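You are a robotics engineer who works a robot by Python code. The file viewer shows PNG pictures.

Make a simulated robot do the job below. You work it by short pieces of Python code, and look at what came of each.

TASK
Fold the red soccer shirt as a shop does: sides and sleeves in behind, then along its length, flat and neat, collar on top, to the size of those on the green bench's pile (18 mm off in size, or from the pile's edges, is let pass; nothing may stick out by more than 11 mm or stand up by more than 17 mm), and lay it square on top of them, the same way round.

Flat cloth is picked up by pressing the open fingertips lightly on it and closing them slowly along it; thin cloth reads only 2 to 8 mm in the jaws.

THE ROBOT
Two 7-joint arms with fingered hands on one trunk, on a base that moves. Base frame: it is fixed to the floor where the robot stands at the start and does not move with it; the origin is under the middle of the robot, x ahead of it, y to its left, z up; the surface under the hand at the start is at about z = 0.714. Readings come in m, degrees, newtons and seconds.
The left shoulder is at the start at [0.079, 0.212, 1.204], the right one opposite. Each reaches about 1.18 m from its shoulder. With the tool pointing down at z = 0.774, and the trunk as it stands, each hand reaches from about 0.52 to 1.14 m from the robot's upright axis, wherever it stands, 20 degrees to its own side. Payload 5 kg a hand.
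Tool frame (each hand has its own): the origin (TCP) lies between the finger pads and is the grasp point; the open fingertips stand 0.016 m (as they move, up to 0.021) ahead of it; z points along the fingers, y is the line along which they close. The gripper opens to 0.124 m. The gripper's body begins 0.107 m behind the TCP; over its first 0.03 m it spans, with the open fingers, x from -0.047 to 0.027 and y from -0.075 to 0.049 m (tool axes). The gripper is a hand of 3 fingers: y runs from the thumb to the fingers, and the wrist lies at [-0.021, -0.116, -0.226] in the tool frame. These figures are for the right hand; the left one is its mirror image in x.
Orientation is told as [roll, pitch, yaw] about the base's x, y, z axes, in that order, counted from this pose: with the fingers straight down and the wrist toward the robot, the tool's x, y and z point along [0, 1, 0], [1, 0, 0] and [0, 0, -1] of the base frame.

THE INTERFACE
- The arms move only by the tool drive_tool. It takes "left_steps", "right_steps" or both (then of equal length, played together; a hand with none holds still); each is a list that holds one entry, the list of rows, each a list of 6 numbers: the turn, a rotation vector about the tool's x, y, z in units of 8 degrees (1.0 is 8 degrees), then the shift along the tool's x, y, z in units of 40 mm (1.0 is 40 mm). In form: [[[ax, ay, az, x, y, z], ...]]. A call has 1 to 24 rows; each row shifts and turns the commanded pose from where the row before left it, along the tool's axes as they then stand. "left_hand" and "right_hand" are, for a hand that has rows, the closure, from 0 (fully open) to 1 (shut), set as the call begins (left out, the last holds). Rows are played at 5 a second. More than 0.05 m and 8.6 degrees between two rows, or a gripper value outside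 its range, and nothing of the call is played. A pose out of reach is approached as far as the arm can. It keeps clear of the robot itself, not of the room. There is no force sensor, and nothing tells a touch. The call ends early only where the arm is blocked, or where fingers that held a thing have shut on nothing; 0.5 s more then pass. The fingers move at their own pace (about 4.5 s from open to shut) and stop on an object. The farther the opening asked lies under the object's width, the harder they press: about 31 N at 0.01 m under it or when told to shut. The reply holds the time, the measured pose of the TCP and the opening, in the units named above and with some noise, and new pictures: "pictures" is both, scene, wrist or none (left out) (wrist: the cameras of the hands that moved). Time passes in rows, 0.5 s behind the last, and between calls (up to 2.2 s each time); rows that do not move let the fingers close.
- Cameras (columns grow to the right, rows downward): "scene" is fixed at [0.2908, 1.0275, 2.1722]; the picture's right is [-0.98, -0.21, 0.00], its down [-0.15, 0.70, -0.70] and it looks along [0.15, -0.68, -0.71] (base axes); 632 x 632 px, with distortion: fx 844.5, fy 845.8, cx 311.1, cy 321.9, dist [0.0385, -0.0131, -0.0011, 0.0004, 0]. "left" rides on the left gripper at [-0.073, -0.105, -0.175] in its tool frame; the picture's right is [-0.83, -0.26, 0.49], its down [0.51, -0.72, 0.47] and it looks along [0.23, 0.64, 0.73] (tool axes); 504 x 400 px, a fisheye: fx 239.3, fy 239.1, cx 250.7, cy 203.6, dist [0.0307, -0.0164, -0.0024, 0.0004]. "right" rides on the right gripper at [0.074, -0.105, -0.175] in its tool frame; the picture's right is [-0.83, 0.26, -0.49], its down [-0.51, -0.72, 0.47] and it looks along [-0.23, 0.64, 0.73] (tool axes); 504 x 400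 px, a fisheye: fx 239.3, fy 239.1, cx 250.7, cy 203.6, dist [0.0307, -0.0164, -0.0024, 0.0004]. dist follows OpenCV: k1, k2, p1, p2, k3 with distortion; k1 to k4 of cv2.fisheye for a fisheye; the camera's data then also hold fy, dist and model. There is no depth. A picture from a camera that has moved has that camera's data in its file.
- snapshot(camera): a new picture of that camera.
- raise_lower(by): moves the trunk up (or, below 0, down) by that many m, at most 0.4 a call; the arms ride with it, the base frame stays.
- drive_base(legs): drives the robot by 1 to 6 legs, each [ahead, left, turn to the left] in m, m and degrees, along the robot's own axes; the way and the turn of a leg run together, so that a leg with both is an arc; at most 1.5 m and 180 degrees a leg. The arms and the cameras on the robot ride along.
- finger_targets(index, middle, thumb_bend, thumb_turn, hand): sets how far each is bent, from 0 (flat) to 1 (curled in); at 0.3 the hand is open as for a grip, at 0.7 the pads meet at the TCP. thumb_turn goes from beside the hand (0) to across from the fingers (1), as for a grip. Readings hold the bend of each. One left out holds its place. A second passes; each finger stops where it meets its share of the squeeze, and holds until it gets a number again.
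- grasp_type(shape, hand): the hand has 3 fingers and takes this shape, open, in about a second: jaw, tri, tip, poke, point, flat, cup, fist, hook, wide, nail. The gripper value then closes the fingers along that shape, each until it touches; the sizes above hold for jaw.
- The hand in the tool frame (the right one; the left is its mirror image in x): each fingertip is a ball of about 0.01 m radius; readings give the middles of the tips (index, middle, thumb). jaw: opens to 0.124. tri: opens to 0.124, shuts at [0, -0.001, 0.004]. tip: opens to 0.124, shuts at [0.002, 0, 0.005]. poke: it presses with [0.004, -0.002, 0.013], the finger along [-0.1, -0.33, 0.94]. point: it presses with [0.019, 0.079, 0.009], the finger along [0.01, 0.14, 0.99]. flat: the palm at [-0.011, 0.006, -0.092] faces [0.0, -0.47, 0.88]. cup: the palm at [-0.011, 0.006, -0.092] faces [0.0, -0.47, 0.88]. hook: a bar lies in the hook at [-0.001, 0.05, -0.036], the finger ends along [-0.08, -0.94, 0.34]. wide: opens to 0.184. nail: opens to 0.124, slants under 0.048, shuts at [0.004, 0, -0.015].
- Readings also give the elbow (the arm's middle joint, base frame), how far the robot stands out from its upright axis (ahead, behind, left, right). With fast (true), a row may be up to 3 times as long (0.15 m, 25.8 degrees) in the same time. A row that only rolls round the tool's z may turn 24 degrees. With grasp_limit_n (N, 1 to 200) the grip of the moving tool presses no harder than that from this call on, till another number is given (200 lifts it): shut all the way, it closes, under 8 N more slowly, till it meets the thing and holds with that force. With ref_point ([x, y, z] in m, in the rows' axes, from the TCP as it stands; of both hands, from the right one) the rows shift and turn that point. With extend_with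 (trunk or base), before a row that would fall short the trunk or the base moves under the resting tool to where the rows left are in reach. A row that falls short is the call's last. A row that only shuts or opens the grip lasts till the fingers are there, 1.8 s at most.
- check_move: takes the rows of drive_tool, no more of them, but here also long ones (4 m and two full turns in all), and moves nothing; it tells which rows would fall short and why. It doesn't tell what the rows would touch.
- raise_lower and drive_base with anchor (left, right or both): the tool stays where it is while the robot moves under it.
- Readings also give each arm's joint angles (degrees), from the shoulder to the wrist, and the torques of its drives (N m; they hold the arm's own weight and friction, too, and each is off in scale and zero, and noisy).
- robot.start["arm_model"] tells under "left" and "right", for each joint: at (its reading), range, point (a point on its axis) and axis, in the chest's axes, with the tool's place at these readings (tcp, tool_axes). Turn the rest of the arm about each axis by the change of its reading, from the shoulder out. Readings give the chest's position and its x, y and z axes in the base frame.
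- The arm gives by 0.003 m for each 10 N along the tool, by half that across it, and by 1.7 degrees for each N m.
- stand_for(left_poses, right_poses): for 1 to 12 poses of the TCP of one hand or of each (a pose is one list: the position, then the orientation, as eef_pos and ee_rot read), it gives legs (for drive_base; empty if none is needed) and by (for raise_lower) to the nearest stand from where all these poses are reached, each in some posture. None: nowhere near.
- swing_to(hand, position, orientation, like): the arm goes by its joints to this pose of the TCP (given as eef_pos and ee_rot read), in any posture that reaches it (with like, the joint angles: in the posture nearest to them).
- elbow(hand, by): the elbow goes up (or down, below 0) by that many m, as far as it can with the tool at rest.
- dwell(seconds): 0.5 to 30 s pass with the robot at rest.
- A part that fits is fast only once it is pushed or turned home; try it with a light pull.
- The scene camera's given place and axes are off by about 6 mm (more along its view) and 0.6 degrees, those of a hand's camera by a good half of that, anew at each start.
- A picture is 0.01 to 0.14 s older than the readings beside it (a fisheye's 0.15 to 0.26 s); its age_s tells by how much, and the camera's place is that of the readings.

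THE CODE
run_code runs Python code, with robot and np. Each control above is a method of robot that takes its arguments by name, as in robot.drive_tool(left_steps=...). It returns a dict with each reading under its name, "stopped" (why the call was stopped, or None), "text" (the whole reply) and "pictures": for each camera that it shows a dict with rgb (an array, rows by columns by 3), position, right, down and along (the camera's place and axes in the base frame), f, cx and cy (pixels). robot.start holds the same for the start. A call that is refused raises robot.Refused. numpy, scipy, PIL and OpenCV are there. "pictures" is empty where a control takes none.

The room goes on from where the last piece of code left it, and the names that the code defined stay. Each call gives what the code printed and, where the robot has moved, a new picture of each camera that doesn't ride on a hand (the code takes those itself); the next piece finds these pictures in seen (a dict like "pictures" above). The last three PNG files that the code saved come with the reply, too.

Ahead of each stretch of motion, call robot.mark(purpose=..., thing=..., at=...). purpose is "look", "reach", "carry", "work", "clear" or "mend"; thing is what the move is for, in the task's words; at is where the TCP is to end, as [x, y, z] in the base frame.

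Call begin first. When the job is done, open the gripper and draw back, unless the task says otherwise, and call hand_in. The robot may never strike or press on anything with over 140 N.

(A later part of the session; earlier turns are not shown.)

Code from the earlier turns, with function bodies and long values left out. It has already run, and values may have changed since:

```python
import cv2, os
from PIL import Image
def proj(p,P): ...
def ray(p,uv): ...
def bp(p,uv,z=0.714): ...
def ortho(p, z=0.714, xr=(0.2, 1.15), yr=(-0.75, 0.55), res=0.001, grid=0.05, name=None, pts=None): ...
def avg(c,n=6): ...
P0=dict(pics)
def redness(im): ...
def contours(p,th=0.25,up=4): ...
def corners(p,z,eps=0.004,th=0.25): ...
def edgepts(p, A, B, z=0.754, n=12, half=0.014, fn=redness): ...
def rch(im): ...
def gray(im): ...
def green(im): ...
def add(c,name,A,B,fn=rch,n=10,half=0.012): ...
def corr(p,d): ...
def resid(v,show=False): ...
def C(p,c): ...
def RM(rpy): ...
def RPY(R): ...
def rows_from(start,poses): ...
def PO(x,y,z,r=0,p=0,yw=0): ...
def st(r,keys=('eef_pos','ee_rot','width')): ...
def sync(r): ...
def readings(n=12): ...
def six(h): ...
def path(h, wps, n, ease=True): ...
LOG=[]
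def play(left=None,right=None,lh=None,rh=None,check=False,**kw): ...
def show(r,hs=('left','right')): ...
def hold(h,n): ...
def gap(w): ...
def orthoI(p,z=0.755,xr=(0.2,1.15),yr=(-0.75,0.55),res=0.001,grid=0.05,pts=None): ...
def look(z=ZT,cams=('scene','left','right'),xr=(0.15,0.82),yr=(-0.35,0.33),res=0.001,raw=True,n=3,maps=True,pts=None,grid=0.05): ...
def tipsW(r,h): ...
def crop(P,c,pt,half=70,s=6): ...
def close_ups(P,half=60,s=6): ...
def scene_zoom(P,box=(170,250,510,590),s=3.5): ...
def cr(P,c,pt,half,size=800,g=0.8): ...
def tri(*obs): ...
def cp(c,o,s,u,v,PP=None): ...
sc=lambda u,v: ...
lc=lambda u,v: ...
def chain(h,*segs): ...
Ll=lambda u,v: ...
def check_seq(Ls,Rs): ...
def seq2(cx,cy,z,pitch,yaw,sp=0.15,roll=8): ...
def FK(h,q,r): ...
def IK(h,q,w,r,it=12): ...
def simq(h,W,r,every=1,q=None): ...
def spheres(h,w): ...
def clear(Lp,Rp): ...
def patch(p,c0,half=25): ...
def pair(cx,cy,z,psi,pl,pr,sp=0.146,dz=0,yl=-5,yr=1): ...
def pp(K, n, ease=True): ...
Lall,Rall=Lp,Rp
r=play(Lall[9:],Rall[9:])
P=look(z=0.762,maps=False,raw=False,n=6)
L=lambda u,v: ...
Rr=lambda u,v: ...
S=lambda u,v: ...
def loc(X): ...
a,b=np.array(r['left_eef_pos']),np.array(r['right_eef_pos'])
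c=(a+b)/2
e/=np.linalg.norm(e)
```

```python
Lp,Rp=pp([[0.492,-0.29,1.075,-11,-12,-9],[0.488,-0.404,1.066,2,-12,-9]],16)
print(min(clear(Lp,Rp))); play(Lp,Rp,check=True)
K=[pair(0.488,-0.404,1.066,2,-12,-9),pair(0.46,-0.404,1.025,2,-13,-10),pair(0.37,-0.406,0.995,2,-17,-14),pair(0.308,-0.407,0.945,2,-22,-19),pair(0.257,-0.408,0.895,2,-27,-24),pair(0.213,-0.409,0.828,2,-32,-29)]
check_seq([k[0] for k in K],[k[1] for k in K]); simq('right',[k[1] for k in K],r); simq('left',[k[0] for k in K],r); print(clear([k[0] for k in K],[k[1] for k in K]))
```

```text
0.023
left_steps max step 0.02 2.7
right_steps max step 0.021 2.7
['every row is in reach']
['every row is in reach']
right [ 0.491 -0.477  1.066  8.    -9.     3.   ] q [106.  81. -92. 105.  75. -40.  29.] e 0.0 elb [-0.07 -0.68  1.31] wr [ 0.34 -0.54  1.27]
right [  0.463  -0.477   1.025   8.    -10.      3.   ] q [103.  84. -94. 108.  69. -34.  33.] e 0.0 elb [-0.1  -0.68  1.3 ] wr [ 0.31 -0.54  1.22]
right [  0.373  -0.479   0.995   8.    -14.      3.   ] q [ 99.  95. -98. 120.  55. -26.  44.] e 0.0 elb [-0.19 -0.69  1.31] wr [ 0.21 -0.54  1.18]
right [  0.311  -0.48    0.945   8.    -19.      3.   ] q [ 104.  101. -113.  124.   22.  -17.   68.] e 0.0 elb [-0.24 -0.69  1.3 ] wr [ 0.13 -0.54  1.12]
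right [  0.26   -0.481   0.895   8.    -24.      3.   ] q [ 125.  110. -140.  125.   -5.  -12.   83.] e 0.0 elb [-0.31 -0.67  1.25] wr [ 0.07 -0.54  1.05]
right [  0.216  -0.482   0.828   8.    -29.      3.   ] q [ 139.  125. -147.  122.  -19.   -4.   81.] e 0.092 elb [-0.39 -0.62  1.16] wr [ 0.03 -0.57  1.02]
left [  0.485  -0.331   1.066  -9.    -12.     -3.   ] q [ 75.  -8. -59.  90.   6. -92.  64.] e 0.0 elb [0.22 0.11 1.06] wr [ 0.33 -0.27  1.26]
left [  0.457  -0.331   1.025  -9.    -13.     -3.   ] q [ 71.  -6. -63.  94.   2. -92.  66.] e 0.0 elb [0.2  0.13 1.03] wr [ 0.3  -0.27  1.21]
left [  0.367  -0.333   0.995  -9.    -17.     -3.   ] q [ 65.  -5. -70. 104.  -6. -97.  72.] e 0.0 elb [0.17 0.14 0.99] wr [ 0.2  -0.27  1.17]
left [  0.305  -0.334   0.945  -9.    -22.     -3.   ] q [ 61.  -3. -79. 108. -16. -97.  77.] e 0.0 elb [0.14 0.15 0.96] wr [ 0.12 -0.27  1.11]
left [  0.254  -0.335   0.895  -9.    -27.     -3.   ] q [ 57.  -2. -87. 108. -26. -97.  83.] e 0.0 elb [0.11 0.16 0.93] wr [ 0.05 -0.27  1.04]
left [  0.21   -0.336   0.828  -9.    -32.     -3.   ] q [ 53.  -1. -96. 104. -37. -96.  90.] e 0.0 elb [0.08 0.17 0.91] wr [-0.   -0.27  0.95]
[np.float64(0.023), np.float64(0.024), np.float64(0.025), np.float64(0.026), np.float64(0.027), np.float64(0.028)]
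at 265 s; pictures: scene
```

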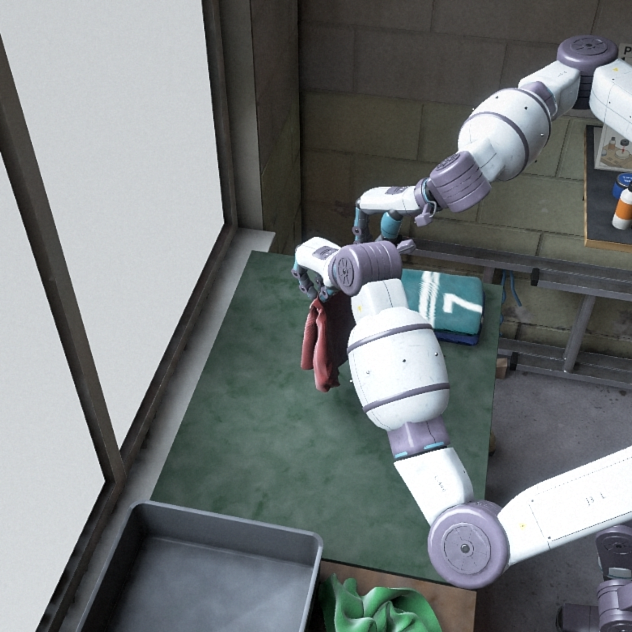

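```python
r=play(Lp,Rp); show(r)
P=look(z=0.762,maps=False,n=5); scene_zoom(P,(260,130,560,430),4)
Image.fromarray(np.hstack([orthoI(P[c],0.792,(0.16,0.52),(-0.56,-0.25),0.0005,0.02) for c in ('scene','left','right')])).save('m10.png')
```

```text
t 268.6 None
left cmd [ 0.4855 -0.331   1.066 ] [ -9. -12.  -3.] | is [0.4851, -0.3311, 1.0666] [-8.8, -12.1, -3.1] w 0.0
   tips [[-0.0096, 0.0033, 0.0049], [0.0165, 0.0024, 0.004], [0.0021, -0.0127, 0.0046]] bend [0.7, 0.71, 0.7, 1.0]
   q [82.6, -4.1, -67.6, 90.6, 14.6, -90.8, 72.8] tau [32.24, -9.82, 17.56, 6.61, -1.25, 0.86, 0.41] elb [0.2518, 0.1432, 1.108]
right cmd [ 0.4905 -0.477   1.066 ] [ 8. -9.  3.] | is [0.4926, -0.4778, 1.0654] [8.2, -9.1, 3.0] w 0.0
   tips [[0.0086, 0.0082, 0.0057], [-0.0162, 0.0015, 0.0039], [0.0035, -0.0112, 0.0041]] bend [0.68, 0.72, 0.7, 1.0]
   q [104.7, 81.3, -90.2, 104.6, 75.1, -39.8, 28.9] tau [24.82, 4.58, 20.41, 0.1, -0.39, 1.57, 0.1] elb [-0.0718, -0.6788, 1.3019]
at 270 s; pictures: scene, hands.png, zoom.png, m10.png
```

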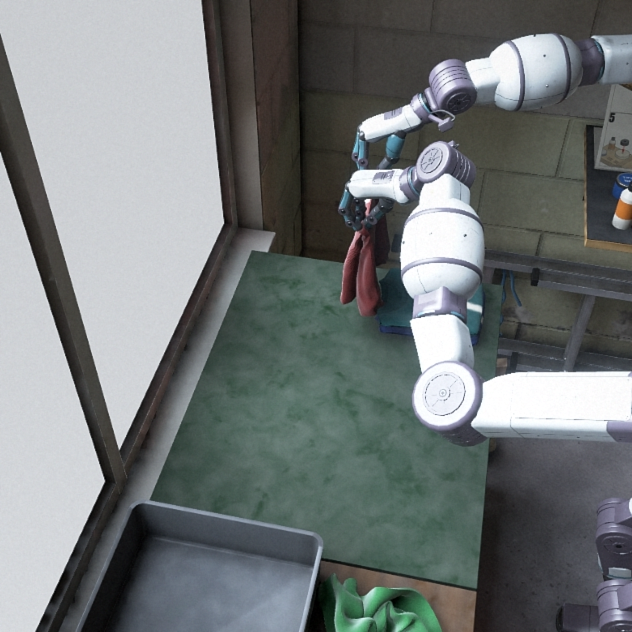

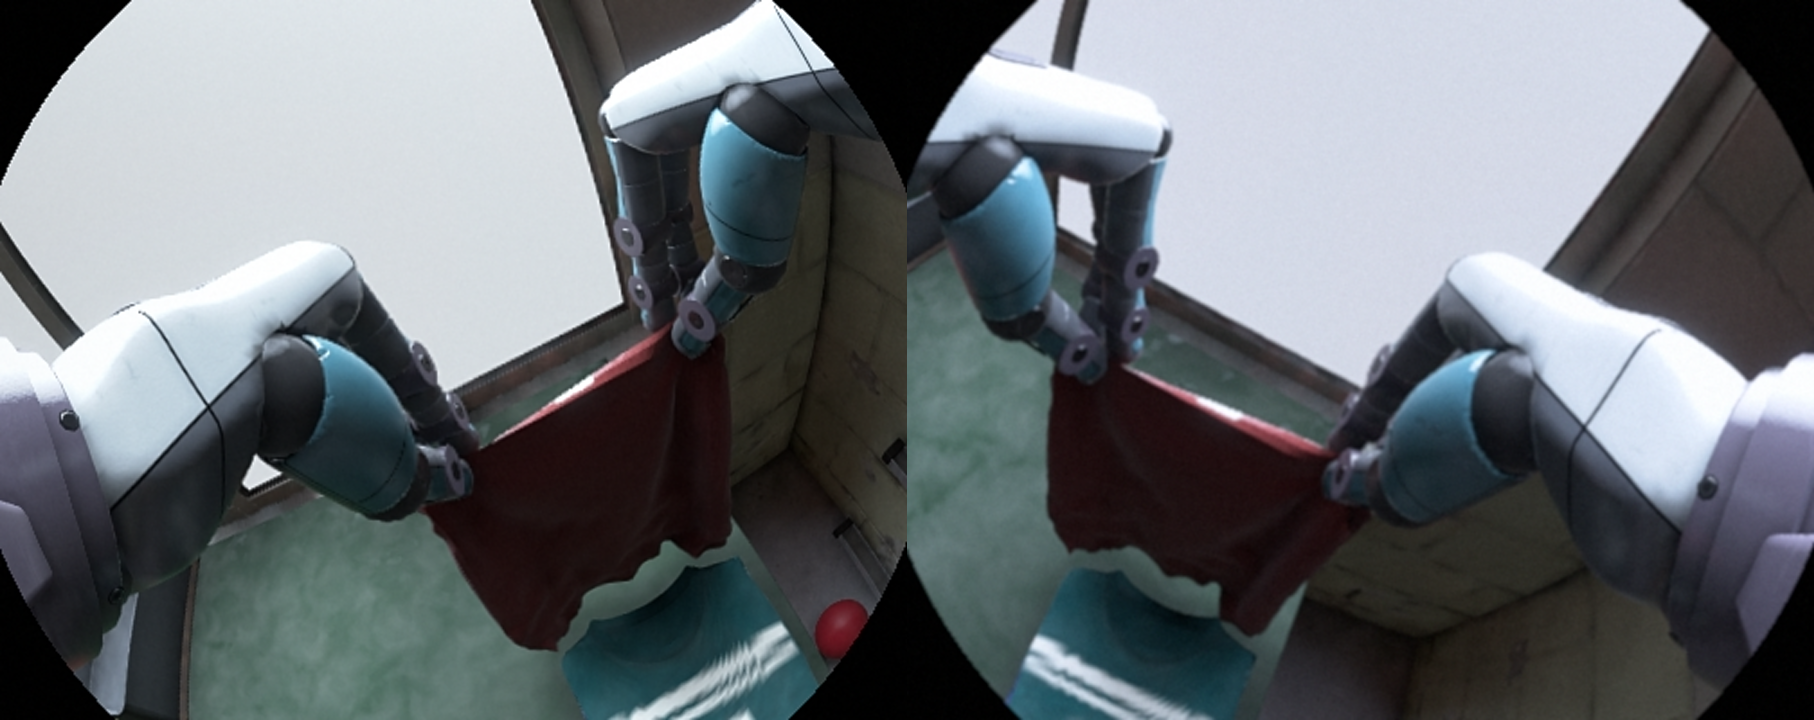

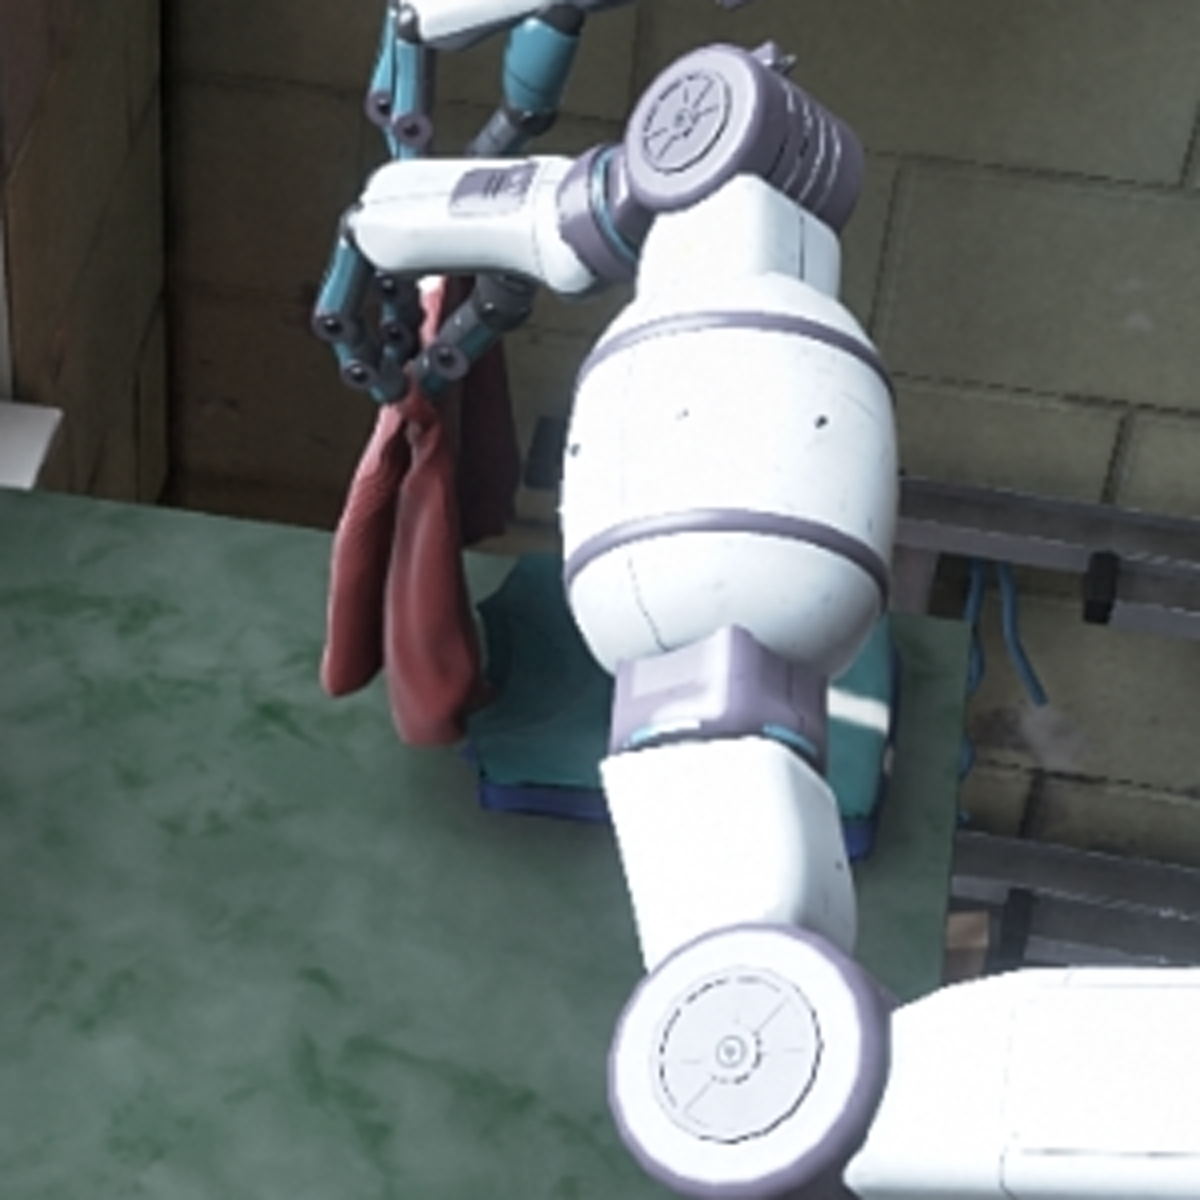

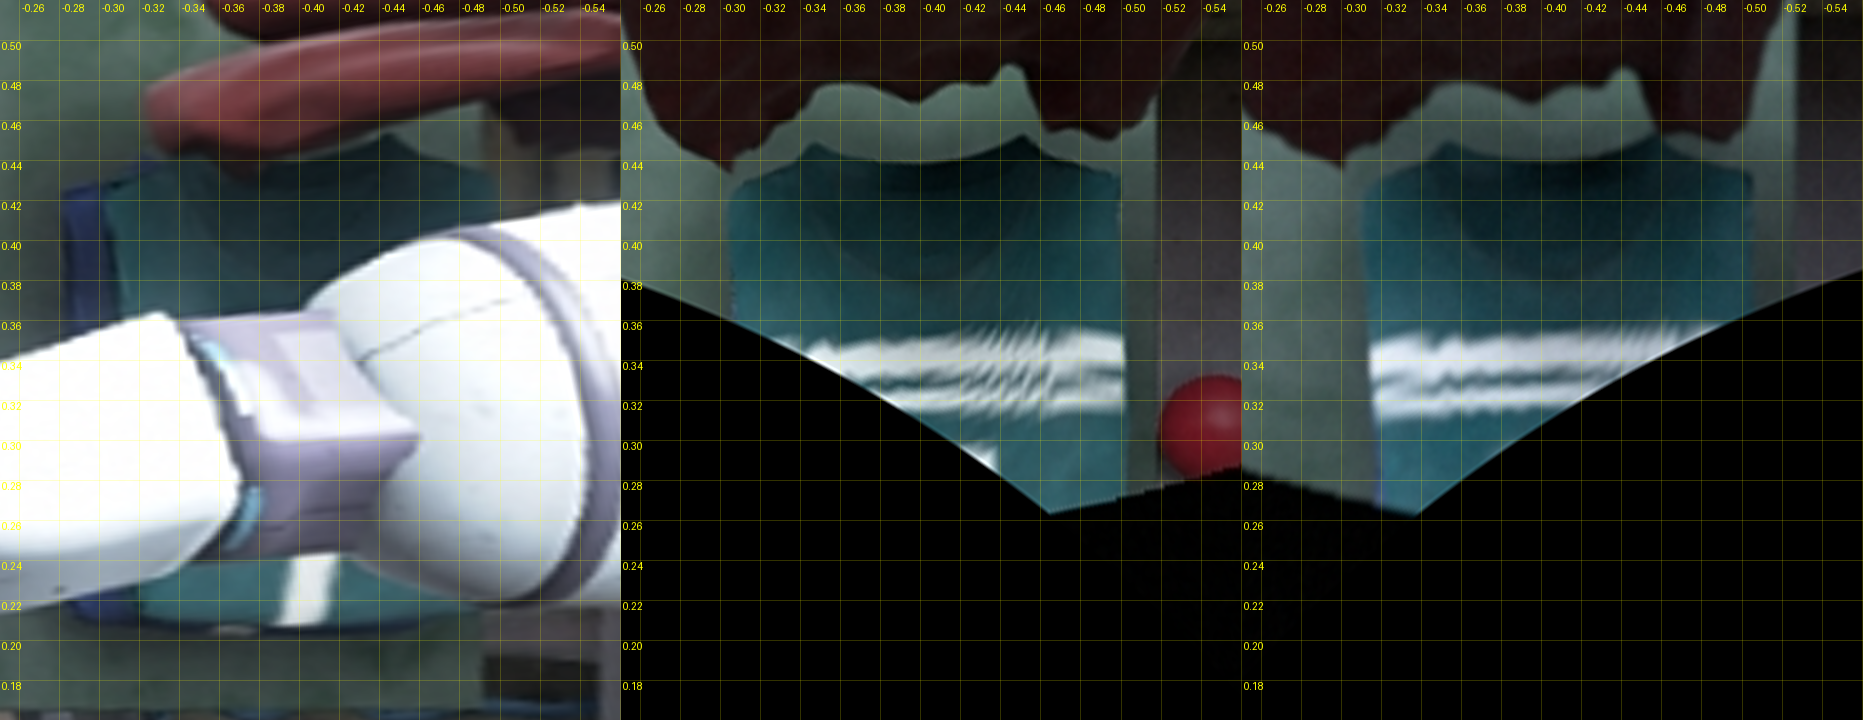

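```python
def redmask(p,th=1.35):
    im=cv2.GaussianBlur(p['rgb'].astype(np.float32),(0,0),0.6)+3
    return (im[...,0]>th*im[...,1])&(im[...,0]>1.2*im[...,2])
def carve(Ps,xr,yr,zr,res=0.003):
    g=np.stack(np.meshgrid(np.arange(*xr,res),np.arange(*yr,res),np.arange(*zr,res),indexing='ij'),-1); keep=np.ones(g.shape[:3],bool)
    for p in Ps:
        m=redmask(p); uv=np.round(proj(p,g)).astype(int); ok=(uv[...,0]>=0)&(uv[...,0]<m.shape[1])&(uv[...,1]>=0)&(uv[...,1]<m.shape[0])
        keep&=np.where(ok,m[uv[...,1].clip(0,m.shape[0]-1),uv[...,0].clip(0,m.shape[1]-1)],True)
    return g,keep
g,keep=carve([P['scene'],P['left'],P['right']],(0.42,0.56),(-0.56,-0.24),(0.78,1.06))
tiles=[]
for z in (1.0,0.95,0.91,0.88,0.86,0.84,0.825,0.81):
    k=np.argmin(abs(g[0,0,:,2]-z)); sl=keep[::-1,::-1,k]; im=cv2.resize((sl*200).astype(np.uint8),None,fx=4,fy=4,interpolation=cv2.INTER_NEAREST); im=np.dstack([im,im*0,im*0]).copy()
    for y in(-0.3,-0.4,-0.5): c=int((g[0,-1,0,1]-y)/0.003*4); im[:,c]=(255,255,0)
    for x in(0.45,0.5): c=int((g[-1,0,0,0]-x)/0.003*4); im[c]=(255,255,0)
    cv2.putText(im,str(z),(2,14),0,0.5,(255,255,255)); tiles.append(im)
Image.fromarray(np.vstack([np.hstack(tiles[i:i+4]) for i in(0,4)])).save('carve.png')
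Image.fromarray(np.hstack([cr(P,'left',[0.48,-0.404,0.95],110,880,0.45),cr(P,'right',[0.48,-0.404,0.95],110,880,0.45)])).save('c18.png')
Image.fromarray(cr(P,'scene',[0.48,-0.34,0.92],60,960,0.55)).save('c19.png')
```

```text
left origin 232 165 scale 4.0
right origin 48 172 scale 4.0
scene origin 302 208 scale 8.0
at 270 s; pictures: carve.png, c18.png, c19.png
```

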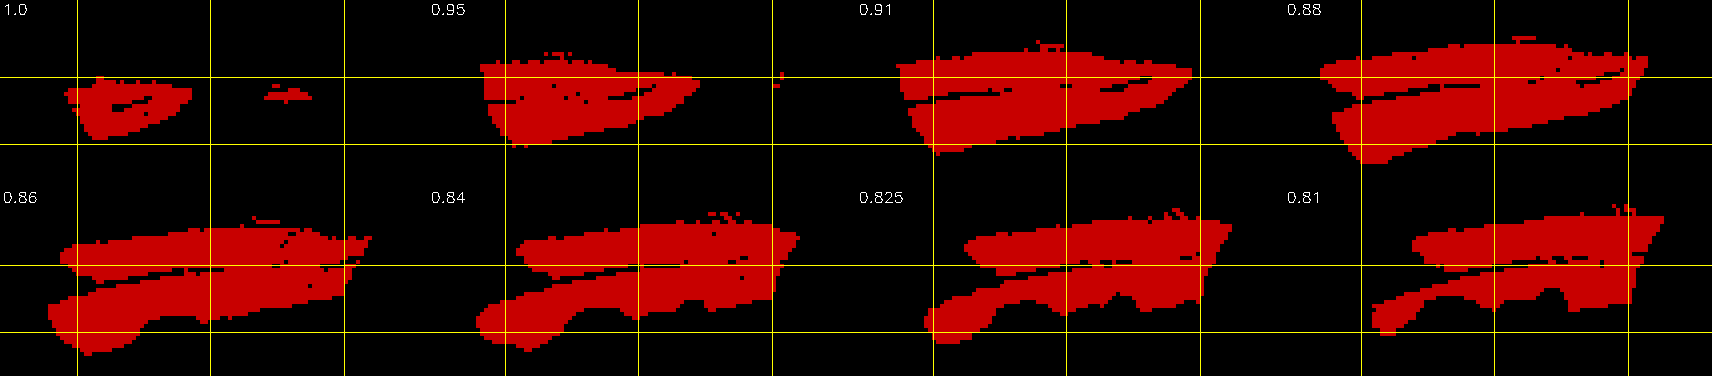

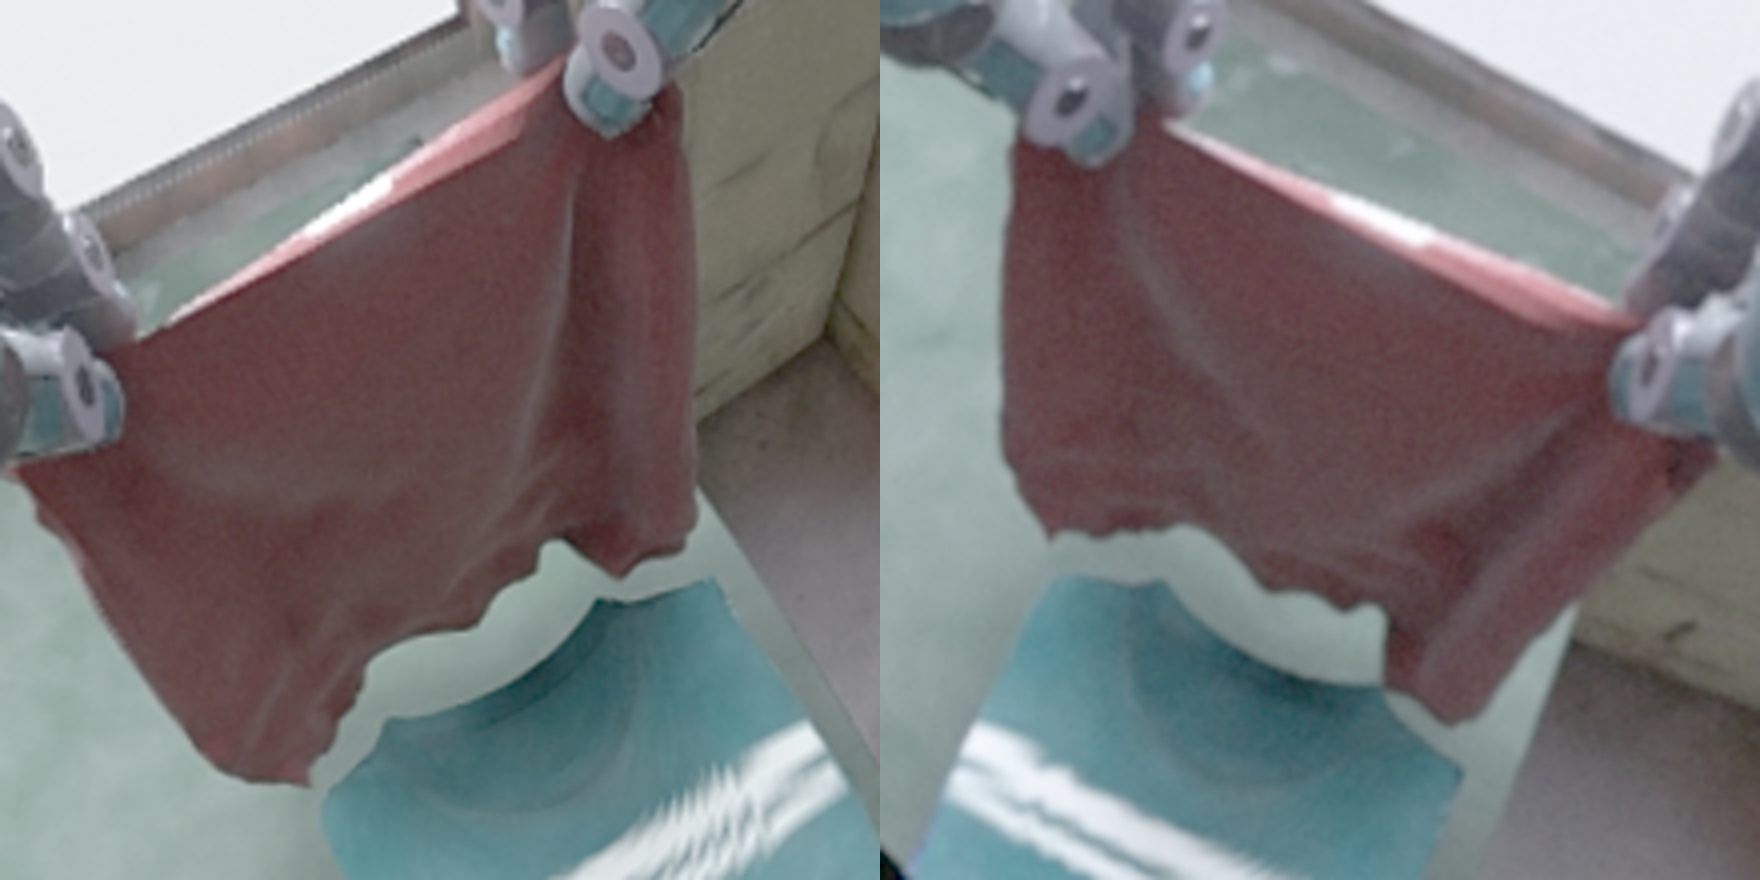

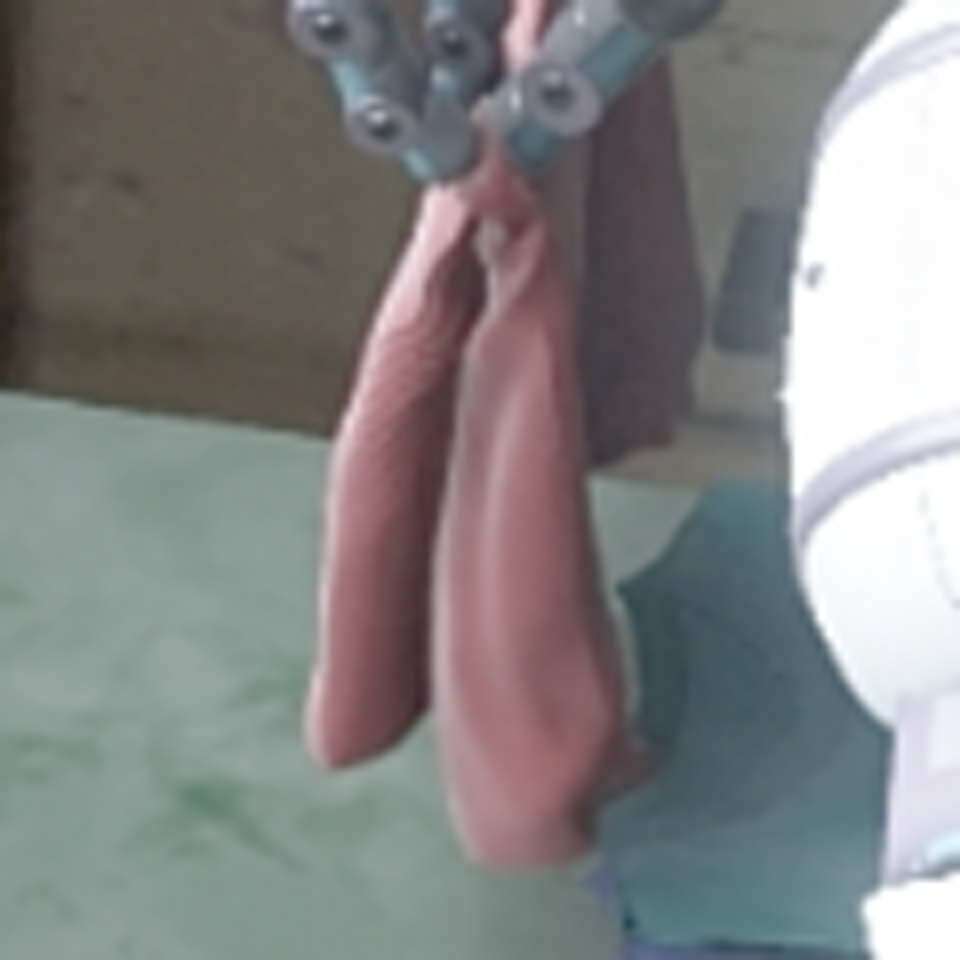

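```python
def swivel(h,q,w,dz):
    q=np.array(q,float); z0=FK(h,q,r)[2][3][2]
    for _ in range(200):
        x,Rx,pts,axs=FK(h,q,r); J=np.vstack([np.cross(axs,x-pts).T,axs.T]); n=np.linalg.svd(J)[2][-1]
        g=(FK(h,q+n*0.5,r)[2][3][2]-pts[3][2])
        if abs(pts[3][2]-z0-dz)<0.005: break
        q=IK(h,q+n*np.sign(g)*np.sign(z0+dz-pts[3][2]),w,r,2)[0]
    return q
print('bottle',bp(P0['scene'],np.array([622.,226.]),0.845),'can',bp(P0['scene'],np.array([622.,196.]),0.845))
K=[pair(0.488,-0.404,1.066,2,-12,-9),pair(0.45,-0.42,1.035,2,-13,-10),pair(0.37,-0.406,0.995,2,-17,-14),pair(0.308,-0.409,0.945,2,-22,-19),pair(0.257,-0.411,0.895,2,-27,-24),pair(0.213,-0.413,0.828,2,-32,-29),pair(0.17,-0.413,0.87,2,-25,-22)]
for dz in(-0.1,-0.18,-0.26):
    print(dz); simq('right',[k[1] for k in K],r,q=swivel('right',r['right_joint angles'],six('right'),dz))
```

```text
bottle [[-0.1103 -0.7239  0.845 ]] can [[-0.1145 -0.8477  0.845 ]]
-0.1
right [ 0.491 -0.477  1.066  8.    -9.     3.   ] q [ 52.  74. -28. 105.  69. -53.  23.] e 0.0 elb [-0.07 -0.67  1.21] wr [ 0.34 -0.54  1.27]
right [  0.453  -0.493   1.035   8.    -10.      3.   ] q [ 43.  83. -28. 109.  71. -41.  26.] e 0.0 elb [-0.12 -0.68  1.25] wr [ 0.3  -0.55  1.23]
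right [  0.373  -0.479   0.995   8.    -14.      3.   ] q [ 36.  98. -40. 120.  46. -20.  57.] e 0.0 elb [-0.17 -0.69  1.36] wr [ 0.21 -0.54  1.18]
right [  0.311  -0.482   0.945   8.    -19.      3.   ] q [ 62. 101. -77. 124.  -3. -15.  99.] e 0.0 elb [-0.21 -0.69  1.36] wr [ 0.13 -0.54  1.12]
right [  0.26   -0.484   0.895   8.    -24.      3.   ] q [  85.  102. -109.  125.  -47.  -19.  133.] e 0.0 elb [-0.25 -0.69  1.33] wr [ 0.07 -0.55  1.05]
right [  0.216  -0.486   0.828   8.    -29.      3.   ] q [  87.   99. -125.  120.  -76.  -33.  155.] e 0.0 elb [-0.23 -0.69  1.31] wr [ 0.01 -0.55  0.96]
right [  0.173  -0.486   0.87    8.    -22.      3.   ] q [  85.  108. -117.  128.  -64.  -20.  144.] e 0.0 elb [-0.3  -0.68  1.35] wr [-0.01 -0.55  1.03]
-0.18
right [ 0.491 -0.477  1.066  8.    -9.     3.   ] q [ 42.  64.  -9. 105.  64. -64.  18.] e 0.0 elb [-0.06 -0.64  1.13] wr [ 0.34 -0.54  1.27]
right [  0.453  -0.493   1.035   8.    -10.      3.   ] q [ 28.  68.  -1. 109.  66. -56.  18.] e 0.0 elb [-0.12 -0.65  1.14] wr [ 0.3  -0.55  1.23]
right [  0.373  -0.479   0.995   8.    -14.      3.   ] q [  1.  63.  20. 120.  60. -50.  19.] e 0.0 elb [-0.21 -0.64  1.11] wr [ 0.21 -0.54  1.18]
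right [  0.311  -0.482   0.945   8.    -19.      3.   ] q [-13.  52.  29. 124.  58. -44.  10.] e 0.0 elb [-0.3  -0.6   1.06] wr [ 0.13 -0.54  1.12]
right [  0.26   -0.484   0.895   8.    -24.      3.   ] q [-22.  44.  31. 125.  61. -32.  -1.] e 0.0 elb [-0.38 -0.56  1.04] wr [ 0.07 -0.55  1.05]
right [  0.216  -0.486   0.828   8.    -29.      3.   ] q [-31.  44.  26. 121.  73. -13. -18.] e 0.0 elb [-0.42 -0.55  1.08] wr [ 0.01 -0.55  0.96]
right [  0.173  -0.486   0.87    8.    -22.      3.   ] q [-37.  41.  37. 128.  68. -26.  -9.] e 0.0 elb [-0.45 -0.54  1.09] wr [-0.01 -0.55  1.03]
-0.26
right [ 0.491 -0.477  1.066  8.    -9.     3.   ] q [ 41.  51.   3. 105.  57. -76.  11.] e 0.0 elb [-0.04 -0.58  1.04] wr [ 0.34 -0.54  1.27]
right [  0.453  -0.493   1.035   8.    -10.      3.   ] q [ 30.  51.  10. 109.  58. -72.   9.] e 0.0 elb [-0.09 -0.59  1.03] wr [ 0.3  -0.55  1.23]
right [  0.373  -0.479   0.995   8.    -14.      3.   ] q [ 12.  46.  23. 120.  57. -67.   7.] e 0.0 elb [-0.19 -0.57  0.99] wr [ 0.21 -0.54  1.18]
right [  0.311  -0.482   0.945   8.    -19.      3.   ] q [ -1.  37.  31. 124.  58. -59.  -2.] e 0.0 elb [-0.28 -0.52  0.96] wr [ 0.13 -0.54  1.12]
right [  0.26   -0.484   0.895   8.    -24.      3.   ] q [-10.  30.  35. 125.  63. -49. -15.] e 0.0 elb [-0.36 -0.47  0.95] wr [ 0.07 -0.55  1.05]
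right [  0.216  -0.486   0.828   8.    -29.      3.   ] q [-17.  23.  34. 121.  75. -38. -34.] e 0.0 elb [-0.41 -0.42  0.95] wr [ 0.01 -0.55  0.96]
right [  0.173  -0.486   0.87    8.    -22.      3.   ] q [-22.  25.  40. 128.  70. -46. -22.] e 0.0 elb [-0.44 -0.44  0.98] wr [-0.01 -0.55  1.03]
at 270 s; pictures: none, as the robot has not moved
```

```python
r=robot.elbow(hand='right',by=-0.27); LOG.append(r); show(r)
K=[pair(0.455,-0.418,1.05,2,-12,-9,0.146,-0.016),pair(0.45,-0.42,1.035,2,-13,-10),pair(0.37,-0.406,0.995,2,-17,-14),pair(0.308,-0.409,0.945,2,-22,-19),pair(0.257,-0.411,0.895,2,-27,-24),pair(0.213,-0.413,0.828,2,-32,-29)]
simq('right',[k[1] for k in K],r); check_seq([k[0] for k in K],[k[1] for k in K])
```

```text
t 273.6 None
left cmd [ 0.4855 -0.331   1.066 ] [ -9. -12.  -3.] | is [0.4852, -0.3314, 1.0671] [-8.9, -12.1, -3.1] w 0.0
   tips [[-0.0096, 0.0033, 0.0049], [0.0165, 0.0024, 0.004], [0.0021, -0.0127, 0.0046]] bend [0.7, 0.71, 0.7, 1.0]
   q [82.7, -4.2, -67.5, 90.6, 14.6, -90.8, 72.7] tau [31.04, -9.17, 17.29, 7.05, -1.3, 0.7, 0.49] elb [0.2518, 0.1432, 1.108]
right cmd [ 0.4905 -0.477   1.066 ] [ 8. -9.  3.] | is [0.4922, -0.477, 1.066] [8.2, -9.1, 3.2] w 0.0
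   tips [[0.0086, 0.0082, 0.0057], [-0.0162, 0.0015, 0.0039], [0.0035, -0.0112, 0.0041]] bend [0.68, 0.72, 0.7, 1.0]
   q [41.3, 50.2, 3.3, 104.7, 56.7, -76.4, 10.0] tau [26.3, 29.37, 14.18, 8.39, -0.25, 1.65, 0.17] elb [-0.034, -0.5811, 1.0408]
right [ 0.458 -0.491  1.058  8.    -9.     3.   ] q [ 34.  52.   9. 108.  58. -76.  10.] e 0.0 elb [-0.07 -0.59  1.04] wr [ 0.31 -0.55  1.26]
right [  0.453  -0.493   1.035   8.    -10.      3.   ] q [ 31.  50.  11. 109.  58. -73.   8.] e 0.0 elb [-0.09 -0.59  1.02] wr [ 0.3  -0.55  1.23]
right [  0.373  -0.479   0.995   8.    -14.      3.   ] q [ 13.  45.  23. 120.  56. -68.   6.] e 0.0 elb [-0.19 -0.56  0.98] wr [ 0.21 -0.54  1.18]
right [  0.311  -0.482   0.945   8.    -19.      3.   ] q [ -0.  37.  31. 124.  58. -60.  -3.] e 0.0 elb [-0.28 -0.51  0.95] wr [ 0.13 -0.54  1.12]
right [  0.26   -0.484   0.895   8.    -24.      3.   ] q [-10.  29.  35. 125.  63. -50. -15.] e 0.0 elb [-0.35 -0.46  0.94] wr [ 0.07 -0.55  1.05]
right [  0.216  -0.486   0.828   8.    -29.      3.   ] q [-16.  23.  35. 121.  75. -39. -35.] e 0.0 elb [-0.41 -0.41  0.94] wr [ 0.01 -0.55  0.96]
['every row is in reach']
at 274 s; pictures: scene
```

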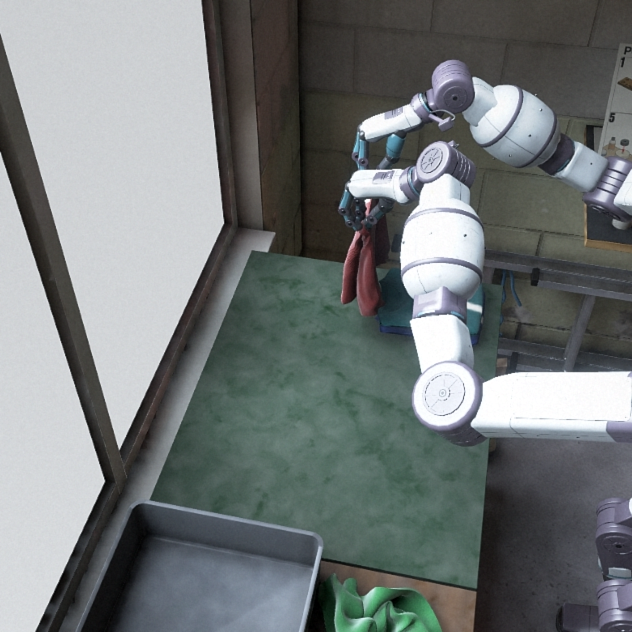

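```python
Lp,Rp=pp([[0.455,-0.418,1.052,2,-12,-9,0.145,-0.016]],7)
r=play(Lp,Rp); show(r)
P=look(z=0.762,maps=False,raw=False,n=5)
def views(n,pt=[0.44,-0.404,0.88],half=100):
    Image.fromarray(np.hstack([cr(P,'left',pt,half,880,0.45),cr(P,'right',pt,half,880,0.45)])).save(f'v{n}a.png')
    Image.fromarray(cr(P,'scene',[0.42,-0.36,0.86],80,960,0.55)).save(f'v{n}b.png')
    Image.fromarray((255*(np.hstack([orthoI(P[c],0.797,(0.16,0.52),(-0.56,-0.25),0.0005,0.02) for c in ('scene','left','right')])/255.)**0.6).astype(np.uint8)).save(f'v{n}c.png')
views(1)
```

```text
t 276.1 None
left cmd [ 0.4525 -0.3455  1.044 ] [ -9. -12.  -3.] | is [0.4524, -0.3461, 1.0455] [-8.9, -12.2, -3.1] w 0.0
   tips [[-0.0096, 0.0033, 0.0049], [0.0165, 0.0024, 0.004], [0.0021, -0.0127, 0.0046]] bend [0.7, 0.71, 0.7, 1.0]
   q [90.2, -2.5, -79.7, 92.7, 22.0, -89.3, 85.7] tau [31.02, -6.76, 20.19, 4.97, -1.12, 0.2, 0.38] elb [0.2739, 0.1551, 1.1601]
right cmd [ 0.4575 -0.4905  1.06  ] [ 8. -9.  3.] | is [0.4594, -0.4908, 1.0595] [8.2, -9.1, 3.2] w 0.0
   tips [[0.0086, 0.0082, 0.0057], [-0.0162, 0.0015, 0.0039], [0.0035, -0.0112, 0.0041]] bend [0.68, 0.72, 0.7, 1.0]
   q [34.6, 51.6, 8.7, 107.9, 58.6, -75.7, 9.5] tau [24.07, 30.99, 15.24, 8.53, 0.0, 1.62, 0.1] elb [-0.069, -0.5899, 1.039]
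left origin 239 200 scale 4.4
right origin 45 199 scale 4.4
scene origin 309 206 scale 6.0
at 277 s; pictures: scene, v1a.png, v1b.png, v1c.png
```

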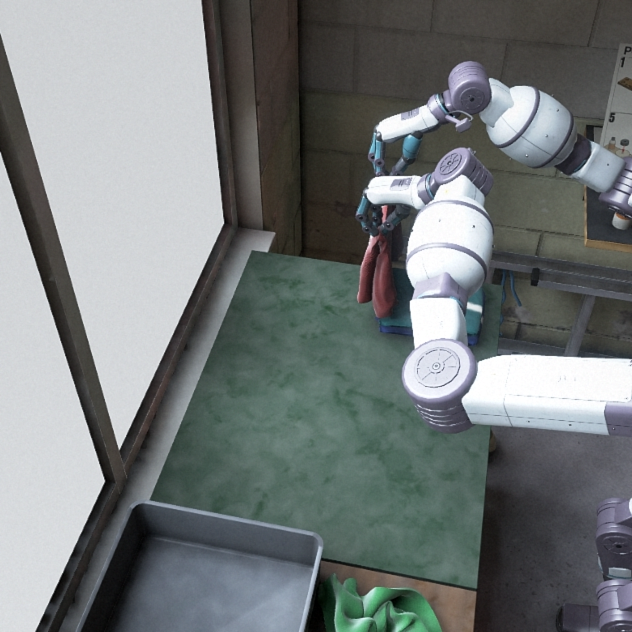

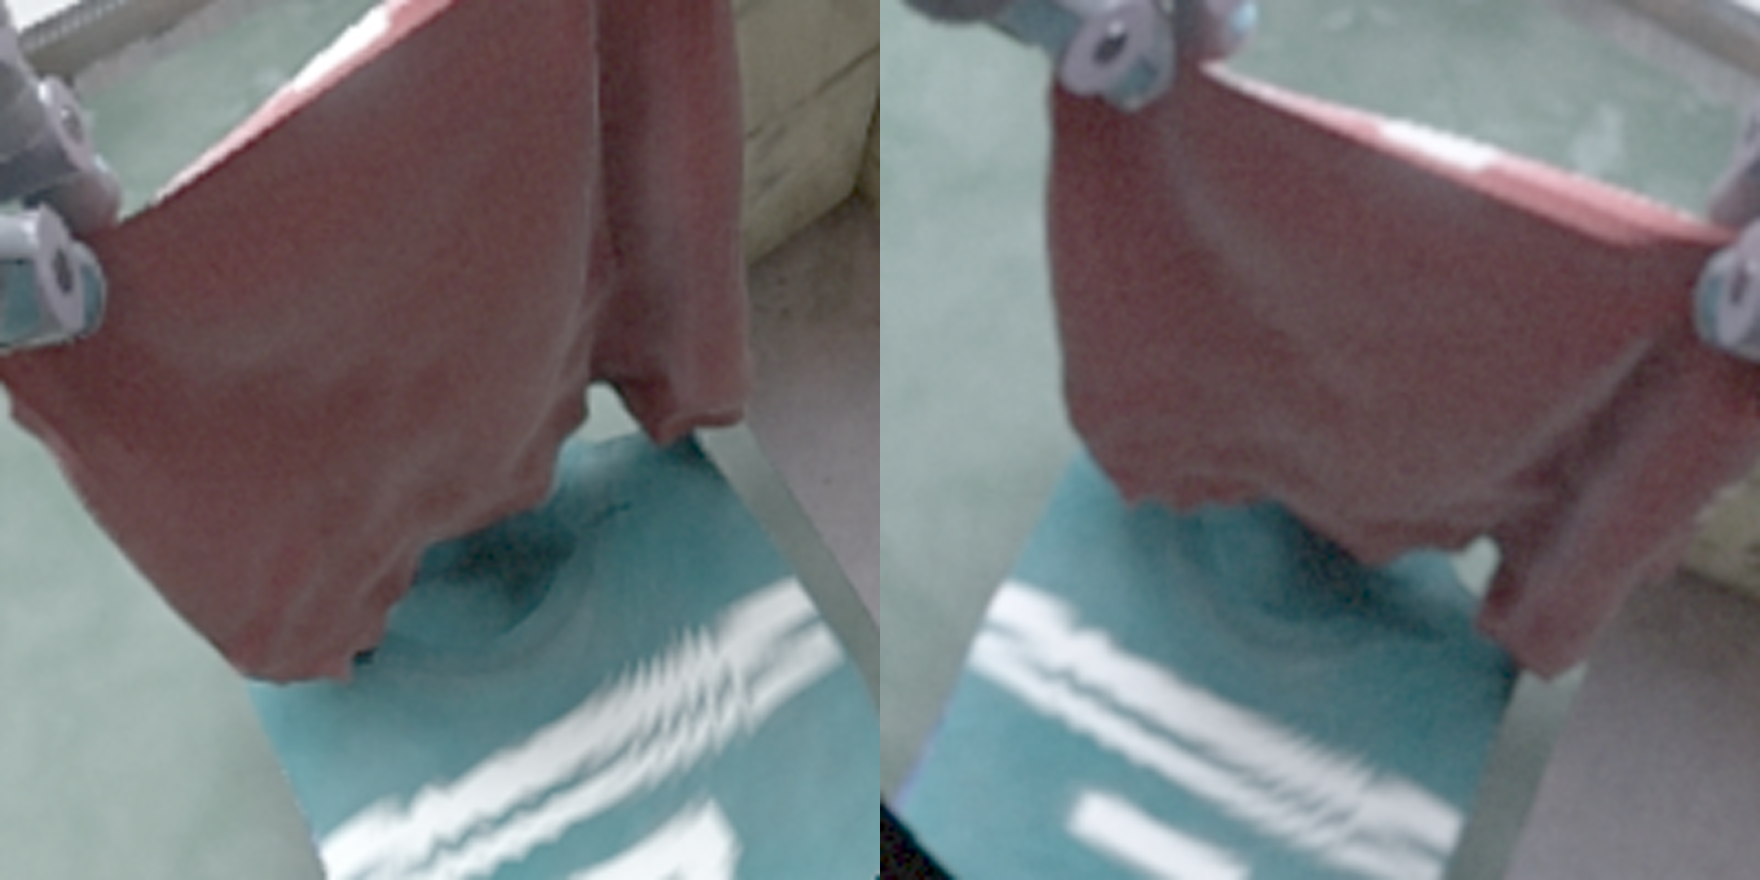

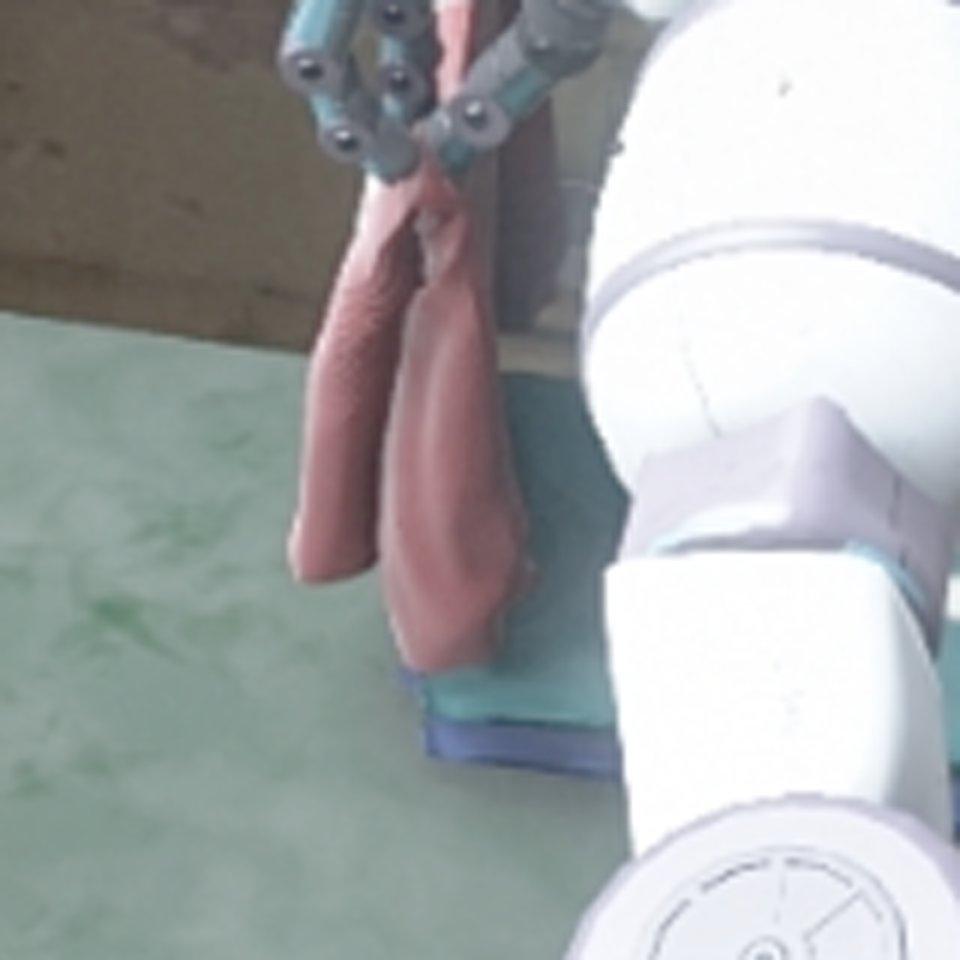

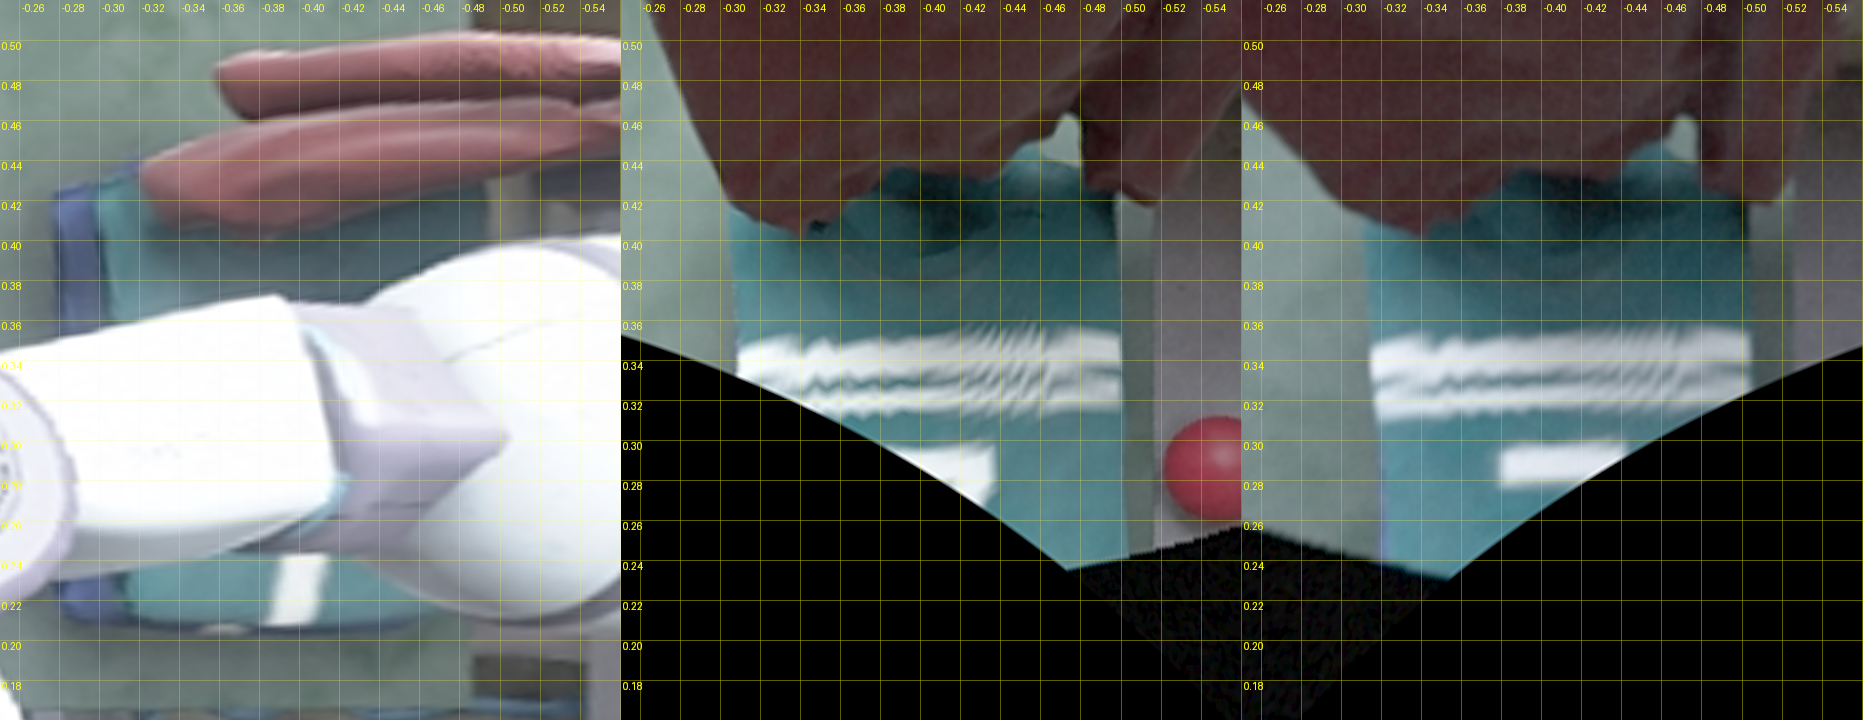

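```python
Lp,Rp=pp([[0.452,-0.423,1.033,2,-12,-9,0.144,-0.024],[0.440,-0.402,1.026,2,-13,-10,0.145,-0.020],[0.418,-0.398,1.014,2,-14,-11,0.146,-0.004]],12)
r=play(Lp,Rp); show(r)
P=look(z=0.762,maps=False,raw=False,n=5); views(2)
```

```text
t 279.7 None
left cmd [ 0.4155 -0.325   1.012 ] [ -9. -14.  -3.] | is [0.415, -0.3252, 1.0126] [-8.8, -13.9, -3.2] w 0.0
   tips [[-0.0096, 0.0033, 0.0049], [0.0165, 0.0024, 0.004], [0.0021, -0.0127, 0.0046]] bend [0.7, 0.71, 0.7, 1.0]
   q [93.3, 0.8, -88.7, 99.6, 22.6, -89.3, 95.6] tau [31.54, -6.36, 20.73, 4.09, -1.19, 0.01, 0.49] elb [0.282, 0.181, 1.1791]
right cmd [ 0.4205 -0.471   1.016 ] [  8. -11.   3.] | is [0.4227, -0.4709, 1.0157] [8.3, -11.0, 2.9] w 0.0
   tips [[0.0086, 0.0082, 0.0057], [-0.0162, 0.0015, 0.0039], [0.0035, -0.0112, 0.0041]] bend [0.68, 0.72, 0.7, 1.0]
   q [23.9, 48.7, 14.0, 114.2, 55.8, -71.3, 10.0] tau [18.75, 30.55, 14.4, 8.98, -0.02, 1.65, 0.14] elb [-0.1217, -0.5769, 1.007]
left origin 239 164 scale 4.4
right origin 70 176 scale 4.4
scene origin 309 206 scale 6.0
at 280 s; pictures: scene, v2a.png, v2b.png, v2c.png
```

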